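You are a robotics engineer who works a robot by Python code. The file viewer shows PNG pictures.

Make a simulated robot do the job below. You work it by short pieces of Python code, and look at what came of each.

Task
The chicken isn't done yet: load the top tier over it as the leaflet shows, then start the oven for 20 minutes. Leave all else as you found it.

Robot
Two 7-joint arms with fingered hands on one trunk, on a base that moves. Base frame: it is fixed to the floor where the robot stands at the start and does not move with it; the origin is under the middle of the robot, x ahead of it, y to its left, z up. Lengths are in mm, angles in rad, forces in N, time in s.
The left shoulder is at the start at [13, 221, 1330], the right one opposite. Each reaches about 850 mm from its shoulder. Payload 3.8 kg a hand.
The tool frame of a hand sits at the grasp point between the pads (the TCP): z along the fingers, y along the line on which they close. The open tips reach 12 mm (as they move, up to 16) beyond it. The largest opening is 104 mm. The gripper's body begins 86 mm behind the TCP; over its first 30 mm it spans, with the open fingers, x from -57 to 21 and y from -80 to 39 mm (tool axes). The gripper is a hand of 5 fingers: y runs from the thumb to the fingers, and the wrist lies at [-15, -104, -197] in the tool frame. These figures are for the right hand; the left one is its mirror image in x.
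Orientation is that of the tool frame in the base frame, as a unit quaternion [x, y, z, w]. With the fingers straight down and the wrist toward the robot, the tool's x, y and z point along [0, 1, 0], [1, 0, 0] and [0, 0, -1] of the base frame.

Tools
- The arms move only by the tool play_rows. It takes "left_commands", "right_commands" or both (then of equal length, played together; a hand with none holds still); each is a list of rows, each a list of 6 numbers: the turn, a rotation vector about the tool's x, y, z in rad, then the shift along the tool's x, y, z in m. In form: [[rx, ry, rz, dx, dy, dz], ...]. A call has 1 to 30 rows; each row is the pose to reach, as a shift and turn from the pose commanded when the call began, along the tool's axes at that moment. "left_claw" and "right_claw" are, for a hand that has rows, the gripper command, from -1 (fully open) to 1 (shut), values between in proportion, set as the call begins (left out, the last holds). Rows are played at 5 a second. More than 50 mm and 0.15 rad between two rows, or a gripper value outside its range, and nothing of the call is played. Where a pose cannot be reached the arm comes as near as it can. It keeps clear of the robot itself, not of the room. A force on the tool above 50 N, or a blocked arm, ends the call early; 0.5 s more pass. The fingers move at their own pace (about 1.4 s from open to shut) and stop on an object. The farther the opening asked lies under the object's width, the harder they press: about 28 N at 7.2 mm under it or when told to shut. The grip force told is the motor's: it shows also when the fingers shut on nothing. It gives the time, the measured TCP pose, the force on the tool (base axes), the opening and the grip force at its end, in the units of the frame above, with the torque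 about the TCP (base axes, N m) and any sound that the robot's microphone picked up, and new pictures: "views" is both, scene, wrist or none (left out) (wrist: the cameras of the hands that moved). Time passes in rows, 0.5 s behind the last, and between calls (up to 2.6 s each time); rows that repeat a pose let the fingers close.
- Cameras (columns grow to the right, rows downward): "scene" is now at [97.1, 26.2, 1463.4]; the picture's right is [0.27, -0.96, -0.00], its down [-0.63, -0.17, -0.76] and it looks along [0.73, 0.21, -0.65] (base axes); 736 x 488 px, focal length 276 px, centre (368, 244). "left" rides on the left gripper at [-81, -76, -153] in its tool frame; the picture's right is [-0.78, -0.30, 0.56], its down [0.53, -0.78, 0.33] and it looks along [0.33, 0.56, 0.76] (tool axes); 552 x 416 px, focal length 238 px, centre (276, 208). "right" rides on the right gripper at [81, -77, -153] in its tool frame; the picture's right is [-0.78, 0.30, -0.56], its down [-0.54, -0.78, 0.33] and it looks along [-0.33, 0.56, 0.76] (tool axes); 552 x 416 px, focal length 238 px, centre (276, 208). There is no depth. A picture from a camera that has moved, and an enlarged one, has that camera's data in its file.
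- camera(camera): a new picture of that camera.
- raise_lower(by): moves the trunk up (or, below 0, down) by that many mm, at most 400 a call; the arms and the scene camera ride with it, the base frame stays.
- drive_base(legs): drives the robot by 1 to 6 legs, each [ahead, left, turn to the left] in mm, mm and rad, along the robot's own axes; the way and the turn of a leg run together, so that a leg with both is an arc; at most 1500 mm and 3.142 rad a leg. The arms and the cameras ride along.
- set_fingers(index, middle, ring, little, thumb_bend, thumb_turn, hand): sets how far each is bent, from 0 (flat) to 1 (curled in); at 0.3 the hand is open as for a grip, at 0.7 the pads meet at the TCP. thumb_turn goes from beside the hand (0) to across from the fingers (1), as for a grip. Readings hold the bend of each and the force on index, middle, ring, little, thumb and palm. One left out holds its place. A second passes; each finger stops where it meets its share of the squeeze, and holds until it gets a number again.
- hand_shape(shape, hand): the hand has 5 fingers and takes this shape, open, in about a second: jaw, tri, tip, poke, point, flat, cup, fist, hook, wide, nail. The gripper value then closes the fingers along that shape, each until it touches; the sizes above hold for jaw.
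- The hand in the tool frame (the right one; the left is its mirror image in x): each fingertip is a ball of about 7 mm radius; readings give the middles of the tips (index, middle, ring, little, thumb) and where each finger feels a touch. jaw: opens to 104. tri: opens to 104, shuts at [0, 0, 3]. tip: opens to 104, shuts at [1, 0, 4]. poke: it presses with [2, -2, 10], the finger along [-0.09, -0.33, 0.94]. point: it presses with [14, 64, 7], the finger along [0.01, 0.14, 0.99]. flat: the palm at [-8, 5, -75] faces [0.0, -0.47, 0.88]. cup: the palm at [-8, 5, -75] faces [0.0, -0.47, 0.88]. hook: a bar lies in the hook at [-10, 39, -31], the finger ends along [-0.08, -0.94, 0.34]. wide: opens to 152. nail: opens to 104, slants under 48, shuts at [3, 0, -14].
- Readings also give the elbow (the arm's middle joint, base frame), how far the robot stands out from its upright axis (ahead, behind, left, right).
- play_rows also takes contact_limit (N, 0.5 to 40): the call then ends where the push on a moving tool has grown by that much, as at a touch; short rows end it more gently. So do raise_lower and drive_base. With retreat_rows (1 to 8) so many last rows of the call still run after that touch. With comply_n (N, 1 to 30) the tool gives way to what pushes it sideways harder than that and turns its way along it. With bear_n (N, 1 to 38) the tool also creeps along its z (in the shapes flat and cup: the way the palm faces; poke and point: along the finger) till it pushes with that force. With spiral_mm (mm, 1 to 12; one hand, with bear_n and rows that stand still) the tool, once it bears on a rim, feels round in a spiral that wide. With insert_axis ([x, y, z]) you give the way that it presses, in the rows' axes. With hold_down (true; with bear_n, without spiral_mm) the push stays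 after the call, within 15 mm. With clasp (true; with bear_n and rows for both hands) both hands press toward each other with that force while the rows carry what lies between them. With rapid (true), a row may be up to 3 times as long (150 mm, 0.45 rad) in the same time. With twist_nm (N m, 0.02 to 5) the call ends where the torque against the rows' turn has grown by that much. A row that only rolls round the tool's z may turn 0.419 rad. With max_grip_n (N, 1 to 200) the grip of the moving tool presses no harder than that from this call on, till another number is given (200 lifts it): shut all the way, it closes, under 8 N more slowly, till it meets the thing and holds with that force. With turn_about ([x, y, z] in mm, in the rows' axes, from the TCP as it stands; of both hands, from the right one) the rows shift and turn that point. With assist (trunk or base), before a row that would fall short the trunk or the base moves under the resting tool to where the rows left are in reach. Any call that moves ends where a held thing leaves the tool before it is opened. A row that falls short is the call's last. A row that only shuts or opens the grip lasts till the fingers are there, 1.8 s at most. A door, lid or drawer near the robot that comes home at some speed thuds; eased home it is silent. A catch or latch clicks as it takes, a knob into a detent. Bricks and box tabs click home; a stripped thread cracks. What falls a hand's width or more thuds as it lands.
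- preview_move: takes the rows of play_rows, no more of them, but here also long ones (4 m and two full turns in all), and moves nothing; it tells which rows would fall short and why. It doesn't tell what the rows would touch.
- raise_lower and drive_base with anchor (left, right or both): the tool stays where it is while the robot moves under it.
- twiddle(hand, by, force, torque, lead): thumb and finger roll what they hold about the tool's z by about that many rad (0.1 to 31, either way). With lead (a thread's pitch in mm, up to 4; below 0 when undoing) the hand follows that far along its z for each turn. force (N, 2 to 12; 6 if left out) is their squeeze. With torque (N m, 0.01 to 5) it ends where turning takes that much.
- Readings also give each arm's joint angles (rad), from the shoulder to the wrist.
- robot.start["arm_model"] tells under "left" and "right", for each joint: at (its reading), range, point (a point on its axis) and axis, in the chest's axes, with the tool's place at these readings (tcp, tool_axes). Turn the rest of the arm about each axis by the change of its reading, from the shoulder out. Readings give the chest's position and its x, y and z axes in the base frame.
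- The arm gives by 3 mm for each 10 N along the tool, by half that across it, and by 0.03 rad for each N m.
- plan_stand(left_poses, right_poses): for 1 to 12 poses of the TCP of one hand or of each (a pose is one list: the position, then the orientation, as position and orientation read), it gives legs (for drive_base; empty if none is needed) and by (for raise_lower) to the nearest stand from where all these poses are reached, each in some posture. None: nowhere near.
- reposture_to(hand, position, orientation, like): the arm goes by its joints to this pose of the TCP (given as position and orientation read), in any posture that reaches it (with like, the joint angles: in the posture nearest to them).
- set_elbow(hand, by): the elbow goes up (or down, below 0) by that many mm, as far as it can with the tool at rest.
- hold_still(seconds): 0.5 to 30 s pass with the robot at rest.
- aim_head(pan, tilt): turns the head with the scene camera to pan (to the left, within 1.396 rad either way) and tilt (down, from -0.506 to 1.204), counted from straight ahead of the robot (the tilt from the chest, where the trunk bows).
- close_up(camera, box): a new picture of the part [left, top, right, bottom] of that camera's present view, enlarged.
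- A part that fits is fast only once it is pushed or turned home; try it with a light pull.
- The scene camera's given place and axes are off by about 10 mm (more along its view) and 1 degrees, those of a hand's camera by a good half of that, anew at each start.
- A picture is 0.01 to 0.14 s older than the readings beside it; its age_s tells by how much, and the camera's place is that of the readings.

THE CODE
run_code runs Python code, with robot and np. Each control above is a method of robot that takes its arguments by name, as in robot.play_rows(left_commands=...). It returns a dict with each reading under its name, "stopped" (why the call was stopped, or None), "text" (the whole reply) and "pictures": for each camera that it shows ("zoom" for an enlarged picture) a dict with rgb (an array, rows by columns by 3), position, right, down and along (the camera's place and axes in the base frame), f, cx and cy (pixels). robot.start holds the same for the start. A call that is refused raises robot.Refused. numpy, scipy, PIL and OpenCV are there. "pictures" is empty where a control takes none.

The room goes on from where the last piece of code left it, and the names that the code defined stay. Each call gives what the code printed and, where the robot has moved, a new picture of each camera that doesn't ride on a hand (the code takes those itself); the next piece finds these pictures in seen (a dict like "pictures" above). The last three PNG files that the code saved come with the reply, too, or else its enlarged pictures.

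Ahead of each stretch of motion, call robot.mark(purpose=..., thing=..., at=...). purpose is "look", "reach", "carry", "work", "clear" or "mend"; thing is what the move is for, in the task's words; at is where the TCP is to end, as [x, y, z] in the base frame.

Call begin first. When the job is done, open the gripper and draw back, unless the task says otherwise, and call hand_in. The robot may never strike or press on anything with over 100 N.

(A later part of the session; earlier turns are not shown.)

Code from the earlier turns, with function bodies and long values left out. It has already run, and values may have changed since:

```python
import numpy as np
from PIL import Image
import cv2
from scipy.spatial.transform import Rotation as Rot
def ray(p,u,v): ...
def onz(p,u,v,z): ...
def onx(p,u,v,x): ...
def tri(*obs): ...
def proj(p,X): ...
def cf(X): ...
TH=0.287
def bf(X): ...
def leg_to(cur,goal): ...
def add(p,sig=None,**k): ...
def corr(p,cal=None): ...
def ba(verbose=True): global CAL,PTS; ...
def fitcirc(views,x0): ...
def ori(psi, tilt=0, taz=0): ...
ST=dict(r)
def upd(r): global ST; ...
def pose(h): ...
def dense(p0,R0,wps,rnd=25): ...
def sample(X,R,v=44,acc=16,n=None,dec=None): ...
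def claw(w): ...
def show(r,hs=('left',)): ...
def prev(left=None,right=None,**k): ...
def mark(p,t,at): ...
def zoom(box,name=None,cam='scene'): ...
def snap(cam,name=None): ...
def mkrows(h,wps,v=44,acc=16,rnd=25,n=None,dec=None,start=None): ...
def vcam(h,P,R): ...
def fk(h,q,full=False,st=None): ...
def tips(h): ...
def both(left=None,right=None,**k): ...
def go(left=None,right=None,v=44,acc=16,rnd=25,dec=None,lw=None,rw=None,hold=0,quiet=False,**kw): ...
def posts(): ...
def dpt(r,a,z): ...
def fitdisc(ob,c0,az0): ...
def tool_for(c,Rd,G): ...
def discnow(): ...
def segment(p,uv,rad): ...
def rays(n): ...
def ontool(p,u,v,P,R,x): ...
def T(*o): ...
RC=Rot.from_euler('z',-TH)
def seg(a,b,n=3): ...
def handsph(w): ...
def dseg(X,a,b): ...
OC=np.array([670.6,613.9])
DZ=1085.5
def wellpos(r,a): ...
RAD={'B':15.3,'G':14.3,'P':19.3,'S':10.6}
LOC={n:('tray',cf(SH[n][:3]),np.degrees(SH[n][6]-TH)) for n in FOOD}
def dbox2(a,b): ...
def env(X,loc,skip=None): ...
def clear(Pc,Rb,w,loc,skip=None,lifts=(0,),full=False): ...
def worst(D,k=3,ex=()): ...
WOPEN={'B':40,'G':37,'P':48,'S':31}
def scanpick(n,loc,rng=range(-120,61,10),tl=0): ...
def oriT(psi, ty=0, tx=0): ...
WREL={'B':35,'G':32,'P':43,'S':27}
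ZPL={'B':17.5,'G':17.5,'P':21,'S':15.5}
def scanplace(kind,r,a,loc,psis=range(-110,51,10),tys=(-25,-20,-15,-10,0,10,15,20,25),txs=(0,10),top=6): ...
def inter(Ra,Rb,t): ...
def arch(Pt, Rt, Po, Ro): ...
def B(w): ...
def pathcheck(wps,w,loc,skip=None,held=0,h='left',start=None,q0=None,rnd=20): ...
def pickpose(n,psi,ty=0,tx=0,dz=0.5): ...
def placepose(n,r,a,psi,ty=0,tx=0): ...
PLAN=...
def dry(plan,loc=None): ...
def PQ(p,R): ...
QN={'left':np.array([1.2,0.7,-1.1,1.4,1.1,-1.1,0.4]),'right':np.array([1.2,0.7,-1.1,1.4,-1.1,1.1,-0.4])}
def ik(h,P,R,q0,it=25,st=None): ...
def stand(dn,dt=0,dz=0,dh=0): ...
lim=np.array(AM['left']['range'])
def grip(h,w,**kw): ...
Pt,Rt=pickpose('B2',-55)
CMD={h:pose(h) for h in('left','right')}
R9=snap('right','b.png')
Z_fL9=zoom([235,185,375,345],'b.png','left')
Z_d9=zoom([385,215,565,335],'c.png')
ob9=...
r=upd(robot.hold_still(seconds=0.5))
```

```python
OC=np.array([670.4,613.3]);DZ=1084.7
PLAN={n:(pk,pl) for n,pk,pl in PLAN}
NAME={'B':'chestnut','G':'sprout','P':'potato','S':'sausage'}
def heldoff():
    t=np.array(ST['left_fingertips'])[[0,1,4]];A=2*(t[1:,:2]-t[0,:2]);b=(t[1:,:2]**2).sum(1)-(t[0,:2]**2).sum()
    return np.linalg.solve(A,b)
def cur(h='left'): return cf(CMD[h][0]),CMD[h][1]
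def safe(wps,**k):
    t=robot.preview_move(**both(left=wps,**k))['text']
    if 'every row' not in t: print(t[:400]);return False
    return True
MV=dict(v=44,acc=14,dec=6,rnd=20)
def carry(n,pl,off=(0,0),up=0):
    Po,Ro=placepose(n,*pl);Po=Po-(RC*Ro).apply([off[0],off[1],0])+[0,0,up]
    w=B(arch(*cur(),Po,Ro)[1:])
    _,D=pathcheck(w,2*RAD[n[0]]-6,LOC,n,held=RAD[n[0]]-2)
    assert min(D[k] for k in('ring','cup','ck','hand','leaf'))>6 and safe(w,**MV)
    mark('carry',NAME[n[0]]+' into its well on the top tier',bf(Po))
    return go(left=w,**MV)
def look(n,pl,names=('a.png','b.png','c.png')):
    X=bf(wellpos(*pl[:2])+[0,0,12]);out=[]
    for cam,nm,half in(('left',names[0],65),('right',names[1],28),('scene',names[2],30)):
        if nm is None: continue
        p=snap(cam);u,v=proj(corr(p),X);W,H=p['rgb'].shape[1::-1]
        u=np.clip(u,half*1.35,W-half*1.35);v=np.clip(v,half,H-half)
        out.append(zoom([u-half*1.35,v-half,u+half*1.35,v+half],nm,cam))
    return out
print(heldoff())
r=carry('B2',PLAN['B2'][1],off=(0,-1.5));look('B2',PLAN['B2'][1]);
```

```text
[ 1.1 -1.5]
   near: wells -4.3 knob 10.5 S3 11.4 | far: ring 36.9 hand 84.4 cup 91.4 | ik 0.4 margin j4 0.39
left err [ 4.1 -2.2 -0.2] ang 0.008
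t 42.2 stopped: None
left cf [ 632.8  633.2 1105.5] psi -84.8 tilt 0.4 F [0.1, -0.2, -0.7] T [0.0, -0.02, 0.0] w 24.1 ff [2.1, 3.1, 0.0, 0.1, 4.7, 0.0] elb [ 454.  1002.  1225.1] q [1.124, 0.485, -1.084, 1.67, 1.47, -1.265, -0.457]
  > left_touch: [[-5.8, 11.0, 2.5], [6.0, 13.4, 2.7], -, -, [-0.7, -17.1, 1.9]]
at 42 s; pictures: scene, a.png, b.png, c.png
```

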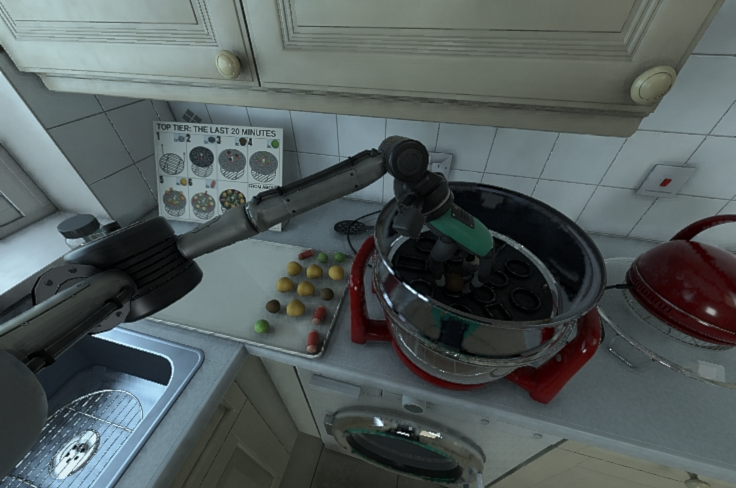

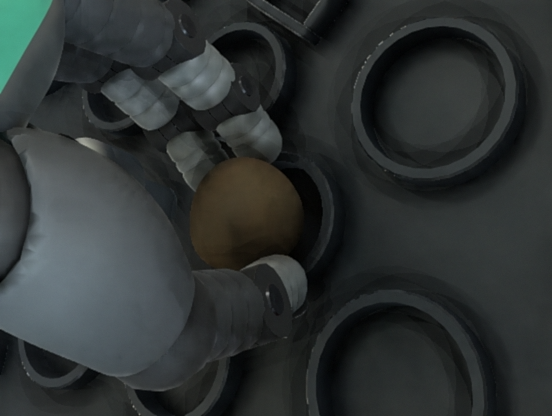

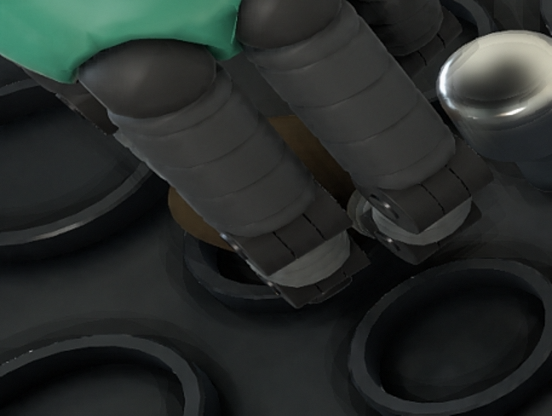

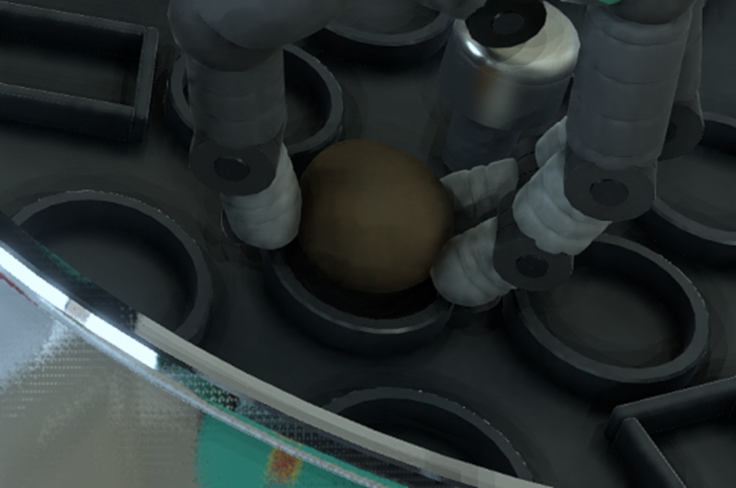

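```python
def sync(h='left',k=0.7):
    P,R=pose(h);c=CMD[h];CMD[h]=(c[0]+k*(P-c[0]),c[1]*Rot.from_rotvec(0.5*(c[1].inv()*R).as_rotvec()))
def release(n,pl):
    mark('clear',NAME[n[0]]+' in its well',CMD['left'][0])
    r=grip('left',WREL[n[0]])
    LOC[n]=('oven',wellpos(*pl[:2])+[0,0,RAD[n[0]]-.7],pl[1]);return r
def reach(n,pk,w=None,wfirst=None):
    Pt,Rt=pickpose(n,*pk);wp=B(arch(Pt,Rt,*cur())[::-1][1:]);w=w or WOPEN[n[0]]
    _,D=pathcheck(wp,w,LOC,n)
    assert min(D[k] for k in('ring','cup','ck','hand','leaf'))>6 and safe(wp,**MV)
    mark('reach',NAME[n[0]]+' on the baking tray',bf(Pt))
    r=go(left=wp,lw=w,**MV);sync();return r
def lookpick(n,names=('a.png','b.png')):
    X=bf(LOC[n][1]);out=[]
    for cam,nm,half in(('left',names[0],65),('scene',names[1],32)):
        p=snap(cam);u,v=proj(corr(p),X);out.append(zoom([u-half*1.35,v-half,u+half*1.35,v+half],nm,cam))
    return out
sync(k=0.8)
release('B2',PLAN['B2'][1])
r=reach('B3',PLAN['B3'][0]);lookpick('B3');zoom([385,215,565,335],'c.png');
```

```text
grip None w 34.4 ff [0.1, 0.0, 0.1, 0.1, 0.0, 0.0] F [0.3, 0.2, -1.1] []
   near: B2 1.8 wells 2.4 rim 4.8 | far: ring 43.8 hand 44.4 cup 63.8 | ik 0.2 margin j6 0.54
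left err [ 0.7 -0.4 -0.9] ang 0.004
t 48.6 stopped: None
left cf [681.1 894.8 931.5] psi -35.2 tilt 0.2 F [0.1, -0.7, -0.3] T [-0.03, -0.03, 0.0] w 37.7 ff [0.0, 0.0, 0.1, 0.0, 0.0, 0.0] elb [ 325.  1121.2 1202.9] q [0.667, 1.018, -0.998, 1.691, 1.134, -0.74, -0.049]
at 49 s; pictures: scene, a.png, b.png, c.png
```

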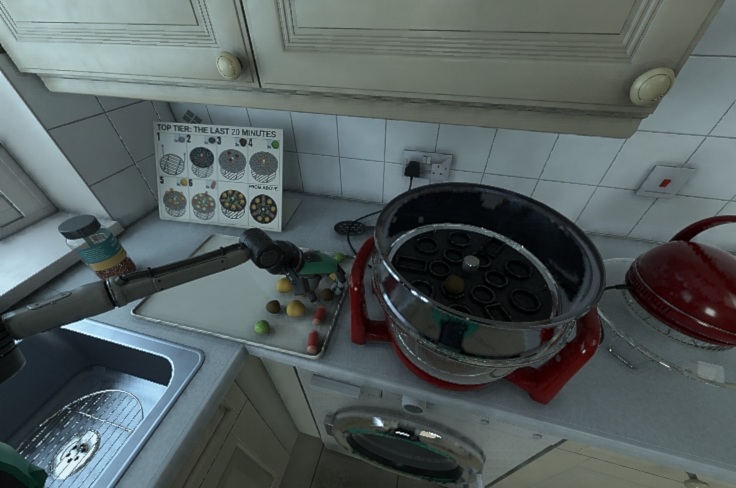

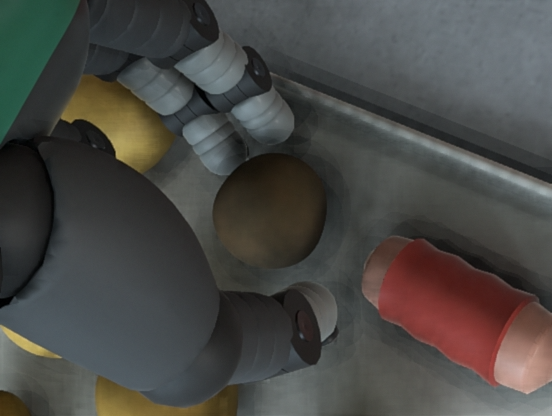

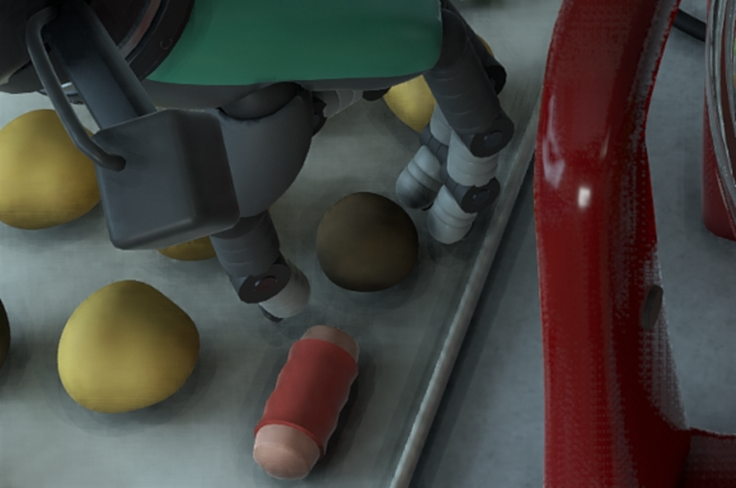

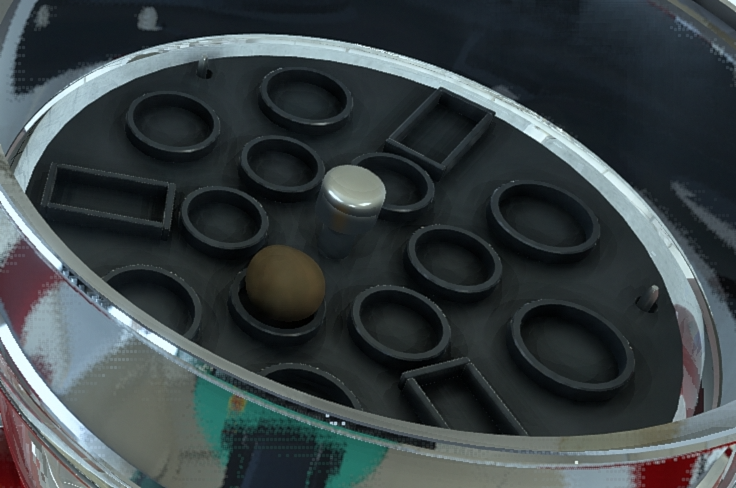

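```python
def ovenfit(ns,save=True):
    a=zoom([385,215,565,335]);b=zoom([0,160,200,310],None,'right');out={}
    ims=[np.clip(255*(p['rgb']/255.)**0.7,0,255).astype(np.uint8) for p in(a,b)]
    for n in ns:
        X=bf(LOC[n][1]);ob=[]
        for p,im in zip((a,b),ims):
            q=corr(p);uv=proj(q,X);rad=RAD[n[0]]*q['f']/((X-q['position'])@q['along'])
            cv2.circle(im,tuple(int(x) for x in uv),int(rad),(0,255,255),1)
    if save: Image.fromarray(ims[0]).save('a.png');Image.fromarray(ims[1]).save('b.png')
    return a,b
a,b=ovenfit(['B2']);zc=zoom([45,212,95,250],'c.png','right')
```

```text
at 49 s; pictures: a.png, b.png, c.png
```

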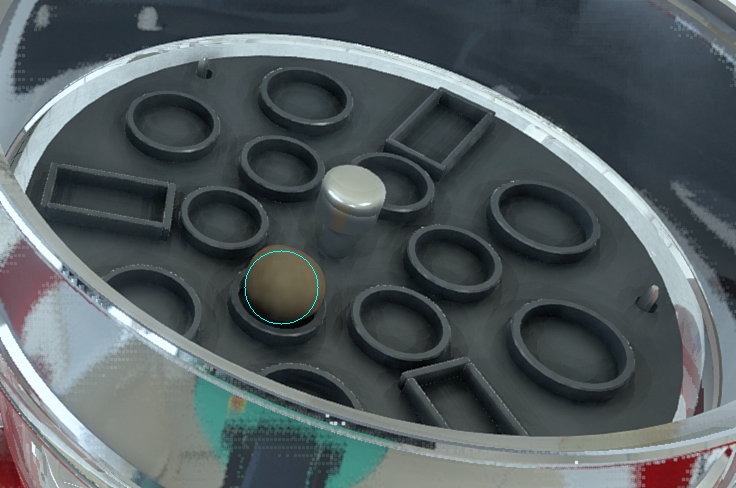

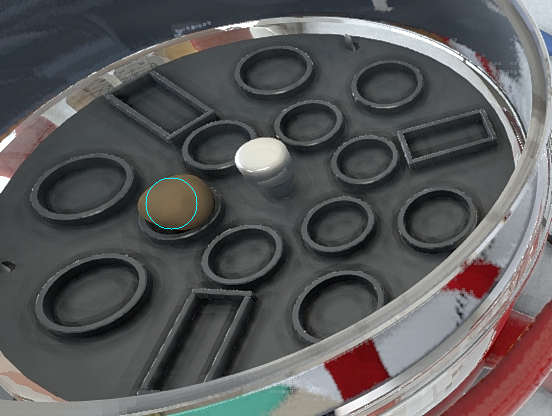

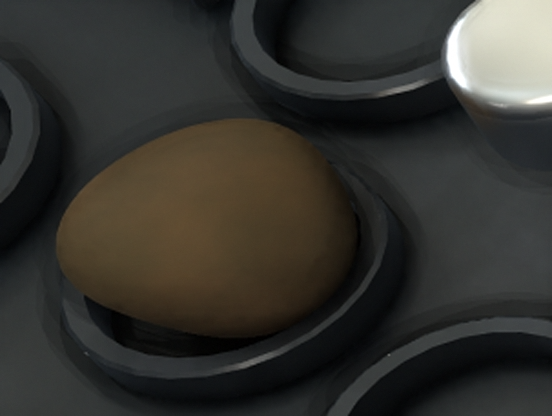

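```python
def pinch(n,f=10):
    mark('reach',NAME[n[0]]+' on the baking tray',CMD['left'][0])
    r=grip('left',0,max_grip_n=f);ff=r['left_finger forces']
    print('off',heldoff(),r['left_gripper_force'])
    assert abs(r['left_grip_width']-(2*RAD[n[0]]-5))<7 and ff[4]>0.4
    return r
pinch('B3');r=carry('B3',PLAN['B3'][1],off=(0,-1));sync();print(heldoff());look('B3',PLAN['B3'][1]);
```

```text
grip None w 24.3 ff [3.4, 4.4, 0.1, 0.0, 7.5, 0.0] F [-0.1, 0.6, -1.0] ['left_touch: [[-6.6, 14.5, 3.0], [6.3, 15.5, 2.7], -, -, [-0.5, -15.2, 2.6]]']
off [0.1 0.6] 9.3
   near: wells -4.3 rim 8.0 P3 9.1 | far: ring 37.5 hand 44.4 cup 60.2 | ik 0.1 margin j4 0.54
left err [-0.2 -0.3  0.6] ang 0.004
t 54.5 stopped: None
left cf [ 671.5  564.4 1106.3] psi -35.2 tilt 0.2 F [0.5, 0.7, 1.2] T [0.04, -0.02, 0.01] w 23.6 ff [4.4, 6.5, 0.0, 0.1, 9.3, 0.0] elb [ 480.2  936.7 1234.9] q [1.215, 0.267, -1.239, 1.651, 0.829, -1.3, 0.672]
  > left_touch: [[-5.8, 14.9, 2.5], [9.1, 15.4, 3.9], -, -, [-0.2, -14.8, 1.5]]
[-0.9  0.4]
at 55 s; pictures: scene, a.png, b.png, c.png
```

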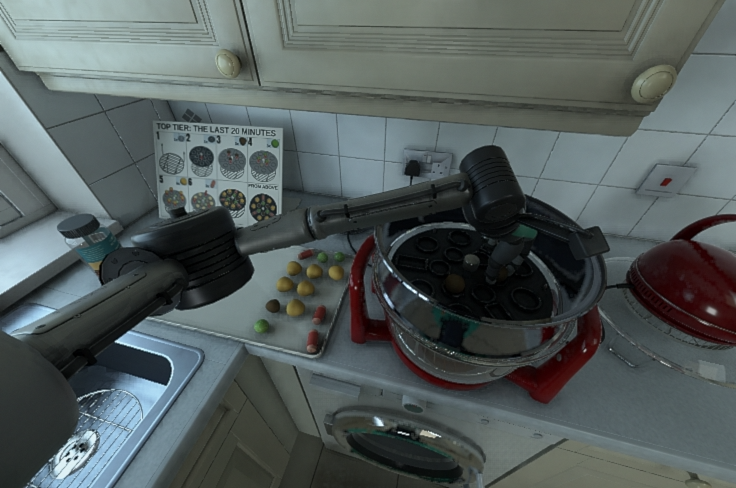

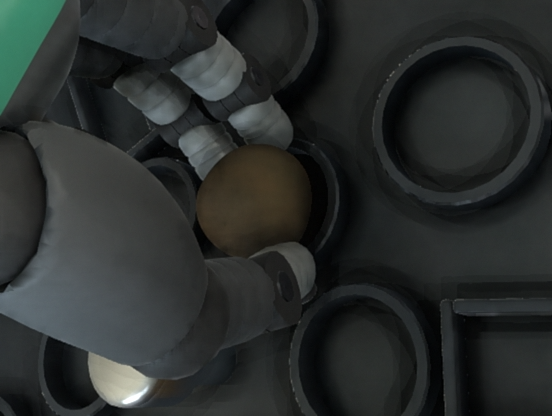

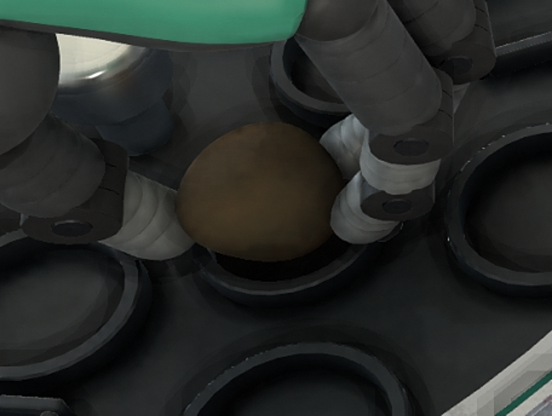

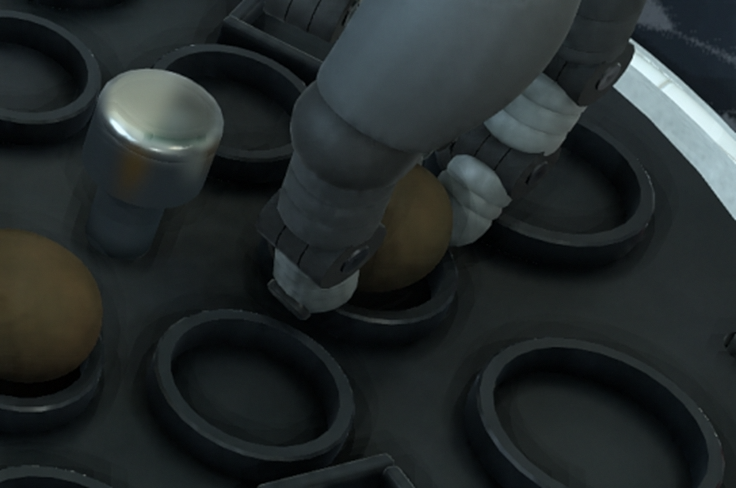

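```python
release('B3',PLAN['B3'][1])
r=reach('B1',PLAN['B1'][0]);lookpick('B1');zoom([385,215,565,335],'c.png');
```

```text
grip None w 34.3 ff [0.0, 0.1, 0.1, 0.0, 0.7, 0.0] F [1.0, -0.4, 0.2] ['left_touch: [-, -, -, -, [-3.2, -28.2, 12.2]]']
   near: wells 3.0 P4 3.1 B3 4.2 | far: ring 44.4 cup 61.9 ck 107.6 | ik 0.2 margin j4 0.42
left err [-1.1 -0.  -0.5] ang 0.006
t 60.9 stopped: None
left cf [614.  999.6 932.7] psi -30.3 tilt 0.3 F [0.2, -0.9, -0.5] T [-0.01, 0.02, 0.03] w 39.8 ff [0.1, 0.0, 0.0, 0.0, 0.0, 0.1] elb [ 253.3 1167.2 1271. ] q [0.485, 1.384, -0.972, 1.824, 1.372, -0.511, -0.159]
at 61 s; pictures: scene, a.png, b.png, c.png
```

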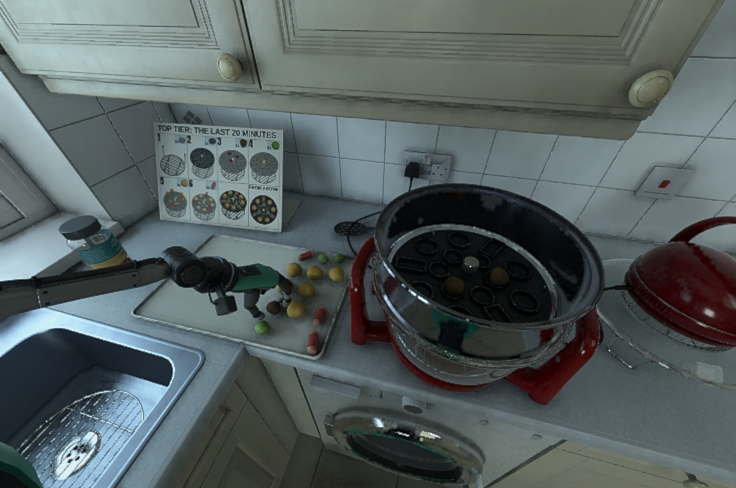

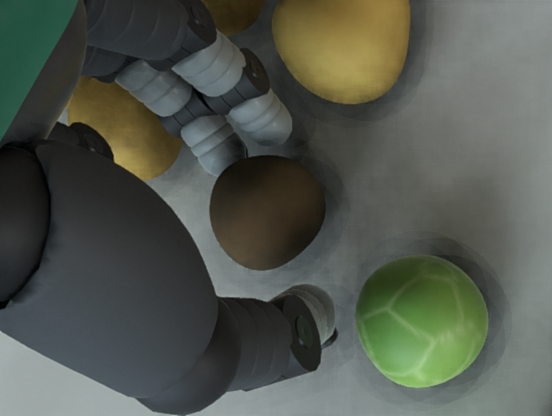

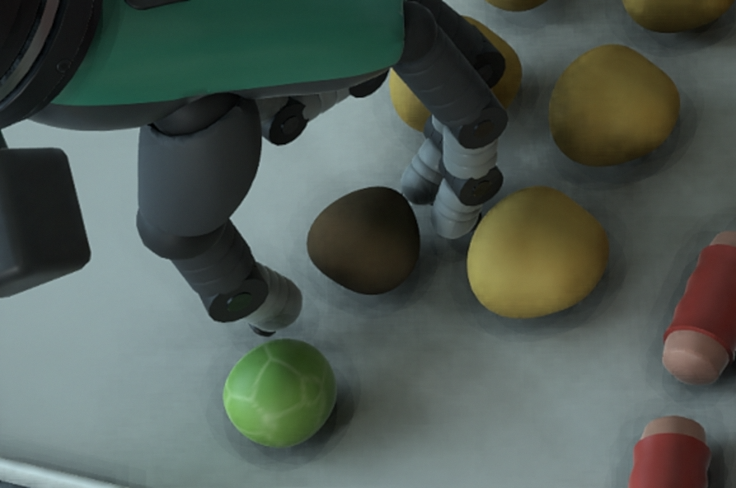

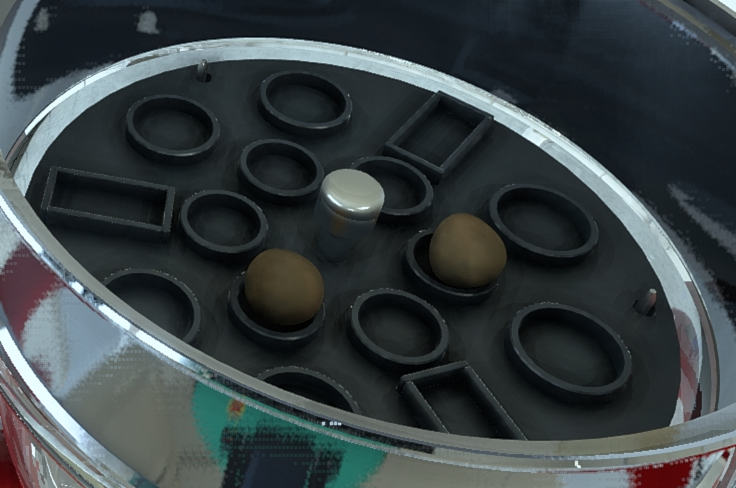

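```python
ZPL.update(B=18.7,G=18.7)
pinch('B1');r=carry('B1',PLAN['B1'][1],off=(0,0.5));sync();print(heldoff());look('B1',PLAN['B1'][1]);
```

```text
grip None w 23.3 ff [1.3, 2.0, 0.0, 0.0, 3.7, 0.0] F [-1.2, 0.2, -0.2] ['left_touch: [[-6.2, 11.6, 2.9], [6.0, 14.3, 2.9], -, -, [0.7, -16.8, 4.2]]']
off [ 0.2 -1.5] 6.9
   near: wells -3.1 P6 6.2 P4 6.6 | far: ring 36.5 cup 41.1 hand 118.4 | ik 0.2 margin j4 0.44
left err [2.8 0.1 0.8] ang 0.004
t 66.9 stopped: None
left cf [ 714.1  638.2 1107.7] psi -34.8 tilt 0.2 F [0.0, 0.0, 1.4] T [-0.02, 0.0, 0.03] w 21.3 ff [4.2, 5.5, 0.0, 0.0, 9.4, 0.0] elb [ 462.6  977.5 1231.3] q [1.176, 0.421, -1.15, 1.634, 0.911, -1.246, 0.49]
  > left_touch: [[-7.3, 12.1, 3.5], [6.1, 13.9, 2.1], -, -, [0.1, -16.1, 3.7]]
[-0.8 -1.4]
at 67 s; pictures: scene, a.png, b.png, c.png
```

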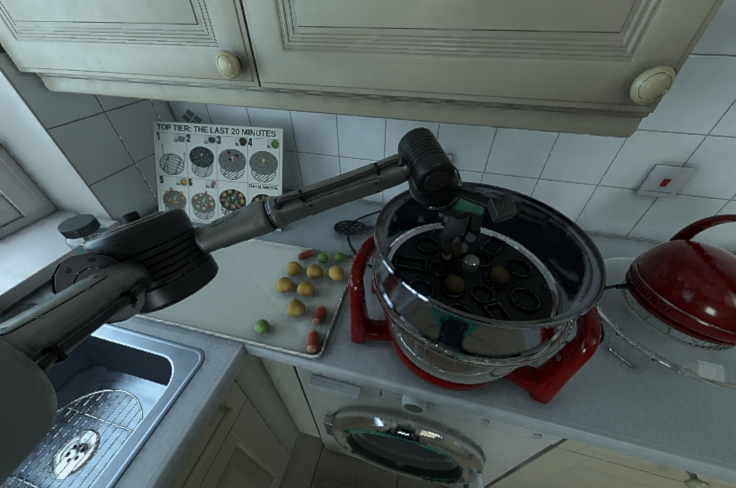

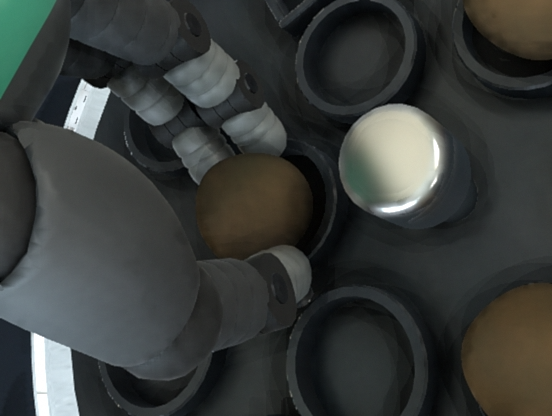

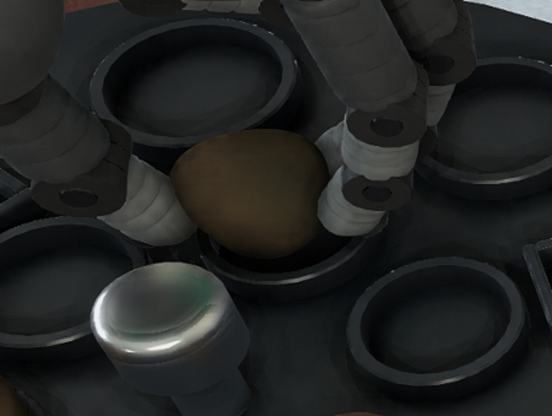

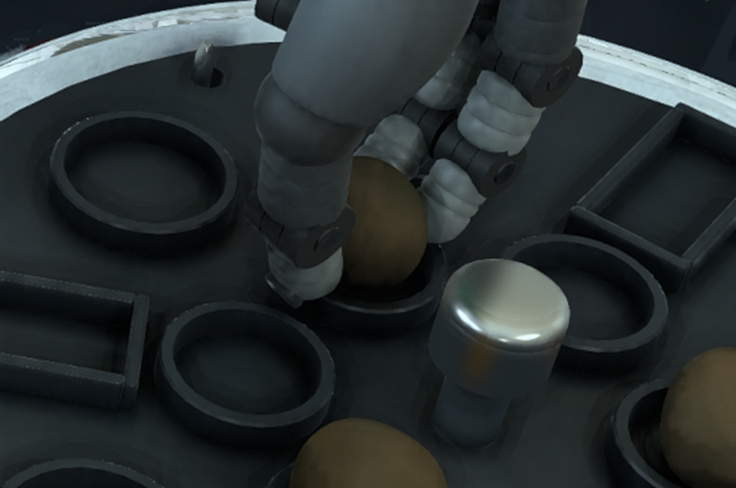

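```python
_hs=handsph
def handsph(w):
    h=w/2+8;return np.r_[_hs(w),[[0,-h-2.5,9,3.2],[-9,h+4,6,3],[9,h+4,6,3]]]
release('B1',PLAN['B1'][1])
PLAN['G1']=((-45,),PLAN['G1'][1])
r=reach('G1',PLAN['G1'][0]);lookpick('G1',('c.png',None));ovenfit(['B1','B2','B3']);
```

```text
grip None w 36.0 ff [0.0, 0.0, 0.0, 0.0, 0.5, 0.0] F [-1.0, -0.1, 0.7] ['left_touch: [-, -, -, -, [-1.1, -30.3, 12.4]]']
   near: wells 2.8 B1 3.0 rim 9.3 | far: ring 35.0 cup 39.9 hand 115.4 | ik 0.5 margin j4 0.34
left err [-0.9  0.3 -1.2] ang 0.008
t 73.2 stopped: None
left cf [562.5 998.5 930. ] psi -45.1 tilt 0.5 F [0.1, 0.3, -0.2] T [0.02, -0.02, 0.0] w 35.9 ff [0.0, 0.0, 0.1, 0.0, 0.0, 0.0] elb [ 235.7 1175.2 1299.2] q [0.504, 1.522, -1.075, 1.906, 1.78, -0.476, -0.7]
at 73 s; pictures: scene, c.png, a.png, b.png
```

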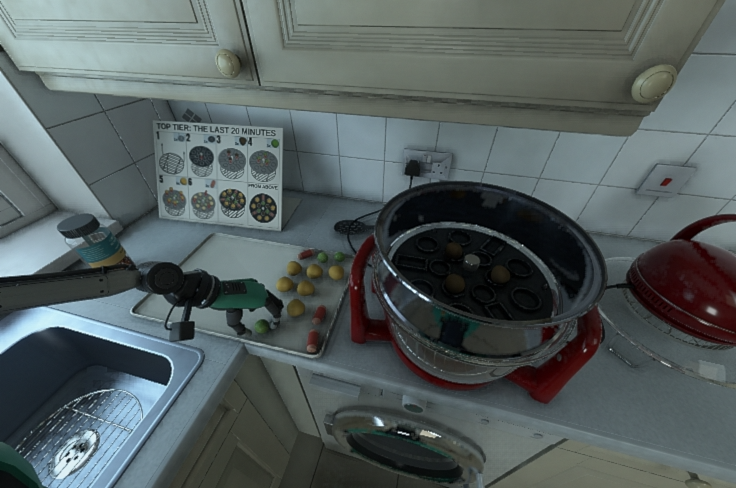

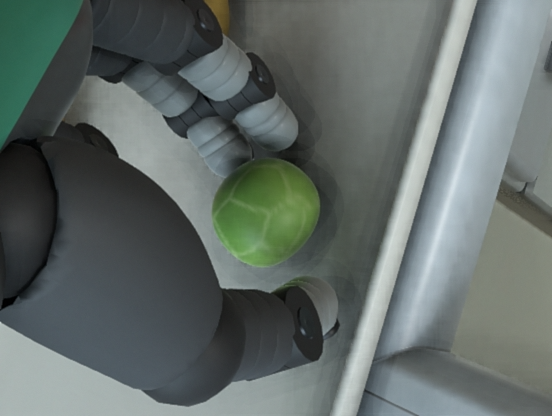

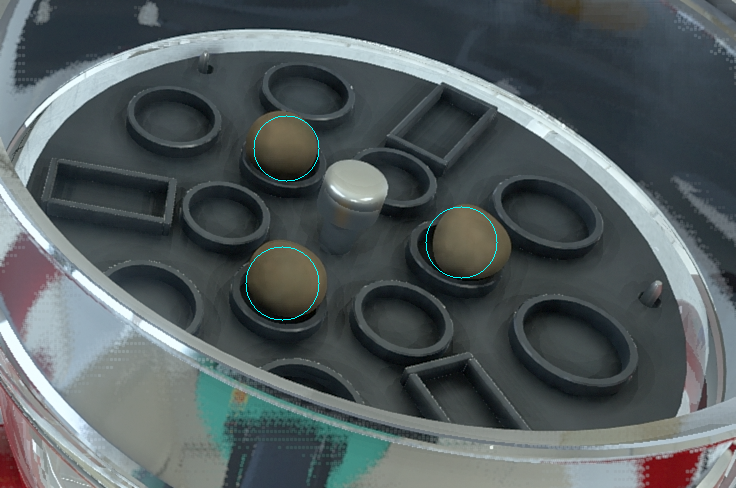

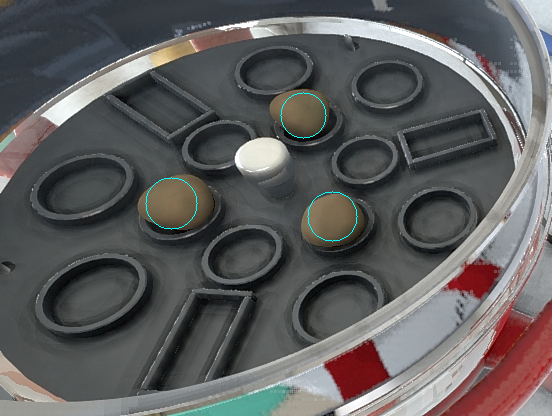

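```python
a,b=ovenfit([],False)
for n,p1,p2 in(('B1',(283,142),(300,111)),('B2',(286,280),(176,203)),('B3',(471,241),(333,220))):
    X,e=tri((corr(a),*p1),(corr(b),*p2));print(n,cf(X)-LOC[n][1],e);LOC[n]=('oven',cf(X),0)
ZPL.update(G=19.3);DZ=1085.2
for an in(90,210,330):
    print('G',an);[print('   ',o) for o in scanplace('G',48,an,LOC,psis=range(-110,41,5),tys=(-15,-10,0,10,15),txs=(0,),top=4)]
```

```text
B1 [0.3 2.1 2.7] [0.2, 0.2]
B2 [ 1.4 -1.3  0.2] [0.3, 0.3]
B3 [-1.6 -3.1  2.8] [0.5, 0.5]
G 90
    (np.float64(9.6), 15, 10, 0, 'B2 2.2 B1 2.7 wells 4.0')
    (np.float64(9.6), 15, 15, 0, 'B2 2.4 B1 2.9 wells 3.9')
    (np.float64(9.4), 15, 0, 0, 'B2 1.6 B1 2.0 wells 4.2')
    (np.float64(8.8), 10, 15, 0, 'B1 1.5 wells 4.1 B2 4.1')
G 210
    (np.float64(9.7), -70, -15, 0, 'B3 2.3 B2 2.9 wells 4.1')
    (np.float64(9.6), -70, -10, 0, 'B3 2.0 B2 2.6 wells 4.5')
    (np.float64(8.7), -110, 0, 0, 'B2 1.2 wells 4.3 knob 8.6')
    (np.float64(8.7), -70, 0, 0, 'B3 0.7 B2 1.9 wells 4.9')
G 330
    (np.float64(11.1), -60, 0, 0, 'knob 3.3 wells 4.3 B1 6.6')
    (np.float64(11.0), -65, 0, 0, 'wells 4.3 B1 4.6 knob 6.3')
    (np.float64(10.9), 5, 0, 0, 'wells 4.3 knob 5.6 B3 6.3')
    (np.float64(10.9), 10, 0, 0, 'wells 4.3 B3 4.3 knob 8.6')
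at 73 s; pictures: 171_zoom.png, 172_zoom.png
```

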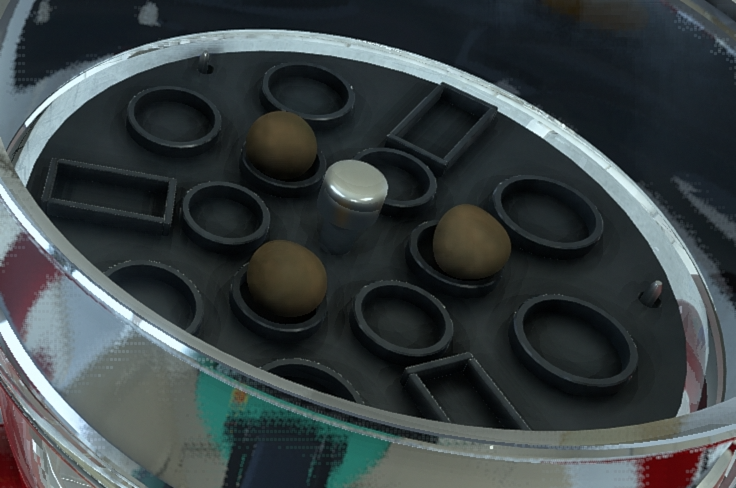

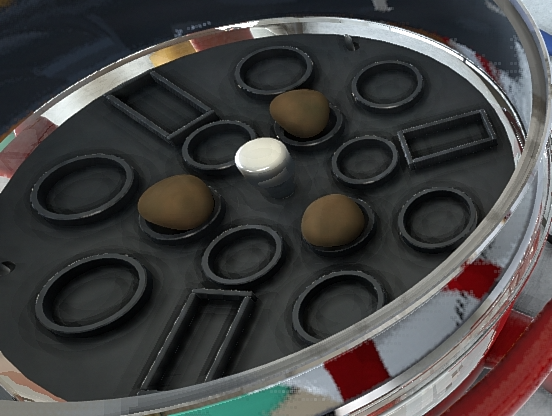

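```python
zoom([100,215,148,252],'a.png','right');zoom([90,182,138,218],'b.png','right');zoom([470,255,525,295],'c.png');
```

```text
at 73 s; pictures: a.png, b.png, c.png
```

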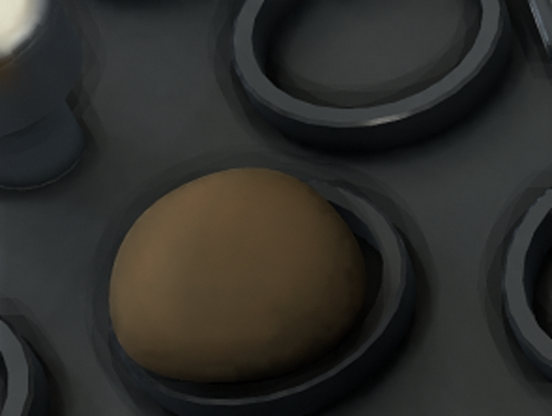

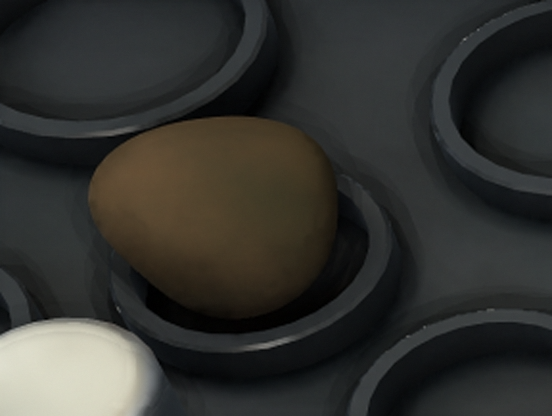

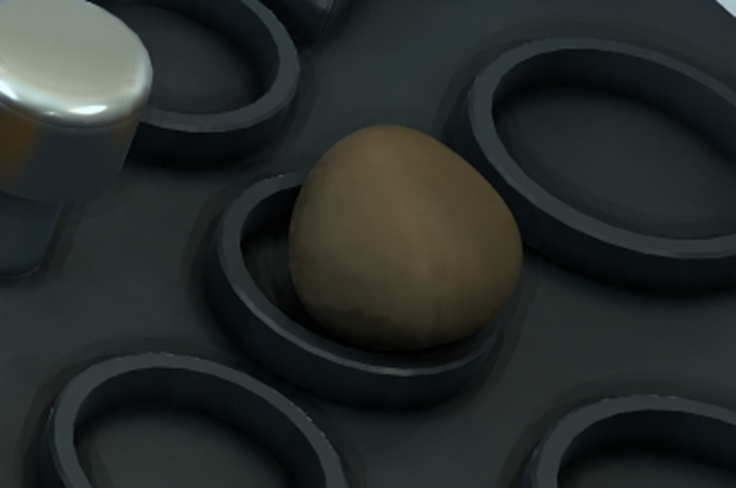

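```python
PLAN['G1']=((-45,),(48,90,13,10));PLAN['G3']=((-40,),(48,210,-70,-12));PLAN['G2']=((-40,),(48,330,-62))
pinch('G1');r=carry('G1',PLAN['G1'][1],off=(0,-0.5));sync();print(heldoff());look('G1',PLAN['G1'][1]);
```

```text
grip None w 21.6 ff [3.3, 3.5, 0.0, 0.0, 7.2, 0.0] F [-0.5, 0.4, -0.5] ['left_touch: [[-6.1, 10.9, 3.2], [6.9, 12.6, 2.7], -, -, [-0.4, -15.3, 2.2]]']
off [ 4.8 -1.6] 7.1
   near: wells -1.5 B1 4.2 B2 6.0 | far: ring 22.3 hand 84.5 cup 88.0 | ik 0.5 margin j4 0.23
left err [ 0.2  0.2 -1.9] ang 0.006
t 78.9 stopped: None
left cf [ 670.5  662.2 1106. ] psi 13.1 tilt 9.8 F [-0.3, 0.5, 0.5] T [-0.02, 0.01, 0.0] w 22.3 ff [4.4, 5.7, 0.0, 0.1, 8.4, 0.1] elb [ 451.9  985.9 1213.2] q [1.093, 0.436, -1.164, 1.908, 0.552, -1.662, 1.473]
  > left_touch: [[-6.5, 11.2, 2.7], [8.0, 14.4, 5.0], -, -, [0.0, -15.1, 1.3]]
[ 4.7 -0.8]
at 79 s; pictures: scene, a.png, b.png, c.png
```

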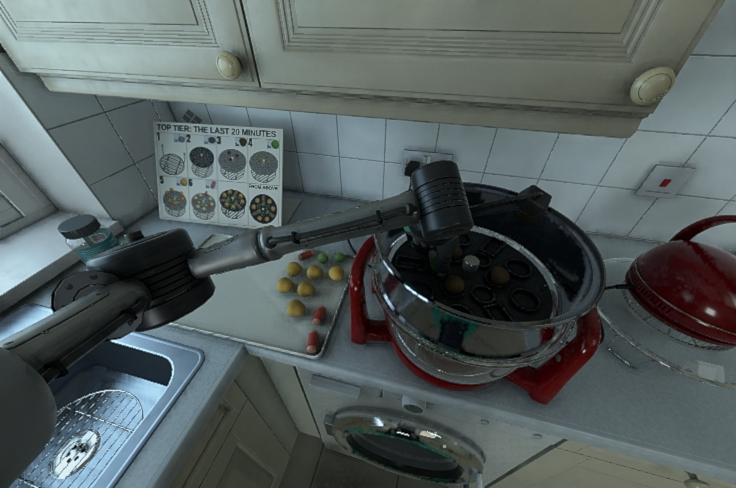

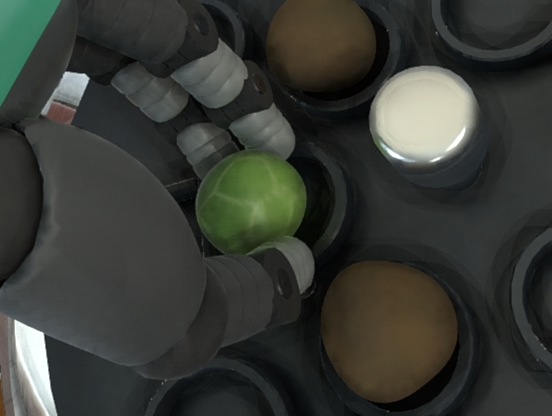

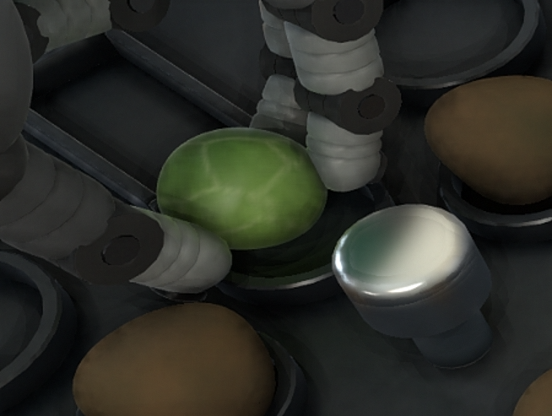

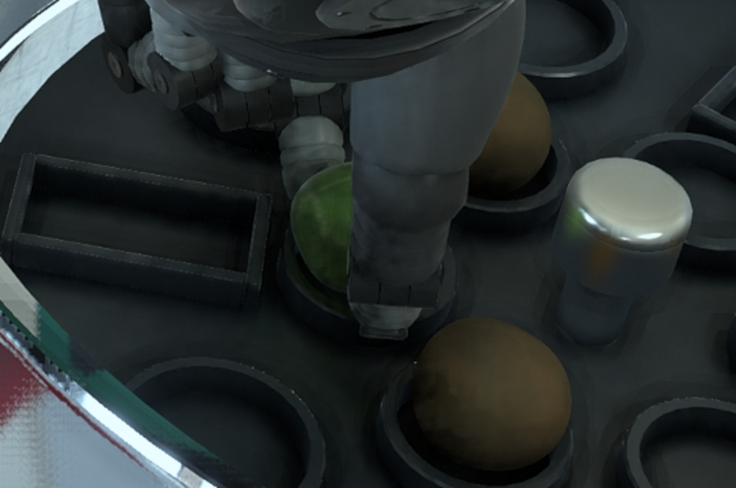

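```python
def scanpick2(n,loc,w,psis,tys=(-15,0,15),txs=(0,6),dzs=(0.5,2),top=5):
    out=[]
    for psi in psis:
        for ty in tys:
            for tx in txs:
                for dz in dzs:
                    Pt,Rt=pickpose(n,psi,ty,tx,dz);D=clear(Pt,Rt,w,loc,n,(0,8,16,25,40,70))
                    q=QN['left']
                    near=min(v for k,v in D.items() if k not in('ring','cup','ck','hand','leaf'));far=min(D[k] for k in('ring','cup','ck','hand','leaf'))
                    out.append([min(near,4)+0.3*min(far,15)-0.03*abs(ty)-0.05*tx-0.3*dz,psi,ty,tx,dz,worst(D,4),Pt,Rt])
    out.sort(key=lambda t:-t[0]);k=0
    for o in out:
        q=QN['left']
        for _ in range(5): q,e=ik('left',bf(o[6]),o[7],q)
        mg=np.minimum(q-lim[:,0],lim[:,1]-q).min()
        if e<1 and mg>0.2:
            print('  ',n,round(o[0],1),o[1:6],'mg %.2f'%mg);k+=1
            if k>=top: break
l=dict(LOC);l.pop('G1')
scanpick2('G3',l,33,range(-70,-19,10));scanpick2('G2',l,33,list(range(-50,-9,5))+[25,30,35,40,45])
l2=dict(l);l2.pop('G3');scanpick2('G2',l2,33,range(-70,-19,5))
l2=dict(l);l2.pop('G2');scanpick2('G3',l2,33,range(-80,-19,10))
```

```text
G3 7.5 [-30, 0, 6, 2, 'rim 3.9 tray 4.7 G2 8.1 P3 15.6'] mg 1.09
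   G3 7.2 [-20, 0, 6, 2, 'rim 3.9 tray 4.7 P3 9.7 G2 12.9'] mg 1.16
   G3 7.2 [-20, 15, 6, 2, 'rim 4.1 tray 4.9 G2 10.9 P3 13.2'] mg 0.98
   G3 7.0 [-30, 15, 6, 2, 'rim 3.8 tray 4.9 G2 5.5 P2 17.5'] mg 0.79
   G3 6.5 [-20, 15, 6, 0.5, 'rim 2.9 tray 3.4 G2 10.5 P3 12.9'] mg 0.97
   G2 6.7 [-25, 0, 0, 2, 'G3 2.8 rim 2.9 P2 4.0 tray 7.5'] mg 1.10
   G2 6.4 [40, 0, 0, 0.5, 'S1 2.0 rim 2.5 tray 6.0 P2 9.9'] mg 0.77
   G2 6.3 [40, 0, 0, 2, 'S1 2.4 rim 3.7 tray 7.5 P2 10.5'] mg 0.77
   G2 6.3 [-25, 15, 6, 2, 'rim 3.1 G3 4.3 tray 4.9 P2 4.9'] mg 0.90
   G2 6.1 [-25, 0, 0, 0.5, 'rim 1.7 G3 2.6 P2 3.4 tray 6.0'] mg 1.10
   G2 8.3 [-65, 0, 0, 0.5, 'tray 6.0 rim 7.4 S1 12.3 P1 23.6'] mg 0.40
   G2 8.3 [-60, 0, 0, 0.5, 'tray 6.0 rim 6.1 S1 14.5 P1 21.8'] mg 0.57
   G2 8.3 [-55, 0, 0, 0.5, 'rim 5.0 tray 6.0 S1 16.8 P2 19.5'] mg 0.69
   G2 8.3 [-50, 0, 0, 0.5, 'rim 4.1 tray 6.0 P2 16.8 S1 19.1'] mg 0.79
   G2 7.9 [-70, -15, 0, 0.5, 'tray 5.3 rim 10.4 S1 11.2 P1 21.3'] mg 0.92
   G3 7.6 [-50, 0, 6, 2, 'rim 4.5 tray 4.7 P2 21.5 P3 27.9'] mg 0.80
   G3 7.6 [-40, 0, 6, 2, 'tray 4.7 rim 4.9 P2 18.5 P3 21.8'] mg 0.97
   G3 7.5 [-30, 0, 6, 2, 'rim 3.9 tray 4.7 P3 15.6 P2 17.4'] mg 1.09
   G3 7.5 [-60, 0, 6, 2, 'rim 3.9 tray 4.7 P2 26.0 P3 33.4'] mg 0.55
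   G3 7.5 [-80, -15, 0, 2, 'rim 4.7 tray 6.9 P3 31.4 P2 33.2'] mg 0.72
at 79 s; pictures: none, as the robot has not moved
```

```python
WREL['G']=33;WOPEN['G']=33
PLAN['G3']=((-30,0,6,1.5),(48,210,-70,-12));PLAN['G2']=((-58,),(48,330,-62))
release('G1',PLAN['G1'][1])
r=reach('G3',PLAN['G3'][0]);lookpick('G3');zoom([385,215,565,335],'c.png');
```

```text
grip None w 32.7 ff [0.0, 0.0, 0.0, 0.1, 0.1, 0.1] F [0.3, 0.3, 0.5] []
   near: B1 1.4 G1 2.3 B2 2.4 | far: ring 22.2 hand 35.3 cup 80.7 | ik 0.2 margin j6 0.25
left err [-1.1  0.6  0.8] ang 0.006
t 85.0 stopped: None
left cf [805.9 909.9 934. ] psi -29.7 tilt 6.1 F [-0.1, 0.5, -0.1] T [0.04, 0.04, -0.02] w 32.8 ff [0.0, 0.1, 0.0, 0.1, 0.0, 0.1] elb [ 389.  1050.7 1174.3] q [0.815, 0.684, -0.899, 1.136, 1.246, -0.719, -0.351]
at 85 s; pictures: scene, a.png, b.png, c.png
```

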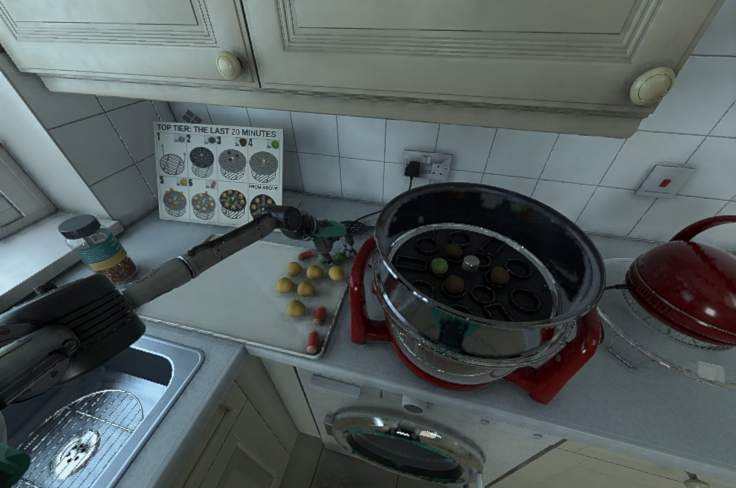

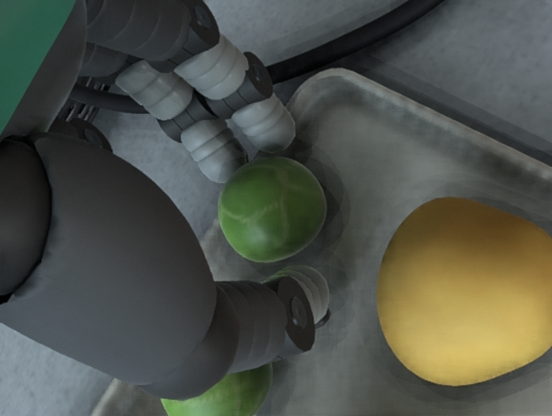

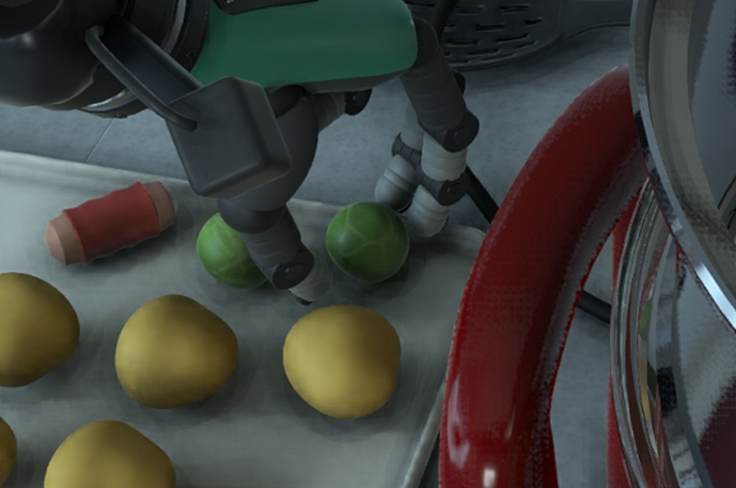

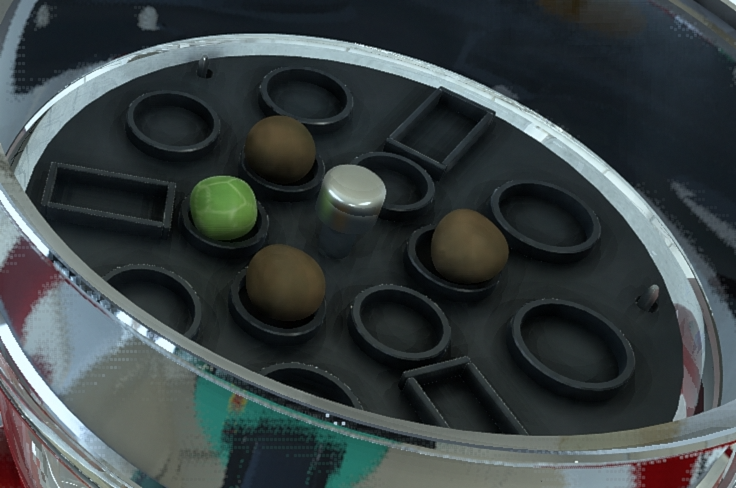

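```python
pinch('G3');r=carry('G3',PLAN['G3'][1],off=(0.5,0));sync();print(heldoff());look('G3',PLAN['G3'][1]);
```

```text
grip None w 22.0 ff [3.3, 4.1, 0.0, 0.0, 7.3, 0.0] F [0.2, -0.3, 0.4] ['left_touch: [[-6.2, 12.7, 5.0], [8.3, 14.2, 4.9], -, -, [0.7, -14.0, 5.0]]']
off [1.  0.3] 9.9
   near: wells -1.6 rim 3.5 B3 4.9 | far: ring 35.4 hand 35.5 cup 72.5 | ik 0.2 margin j4 0.50
left err [-0.2  0.2 -0. ] ang 0.005
t 91.4 stopped: None
left cf [ 627.7  588.7 1107.8] psi -70.0 tilt 11.7 F [0.7, 0.2, -0.1] T [0.01, 0.02, -0.01] w 21.8 ff [4.0, 4.9, 0.0, 0.1, 7.5, 0.1] elb [ 460.5  977.6 1221.8] q [1.145, 0.414, -1.19, 1.855, 0.997, -1.22, 0.031]
  > left_touch: [[-5.6, 12.2, 3.9], [7.1, 13.7, 3.9], -, -, [0.9, -14.3, 4.8]]
[0.  0.1]
at 91 s; pictures: scene, a.png, b.png, c.png
```

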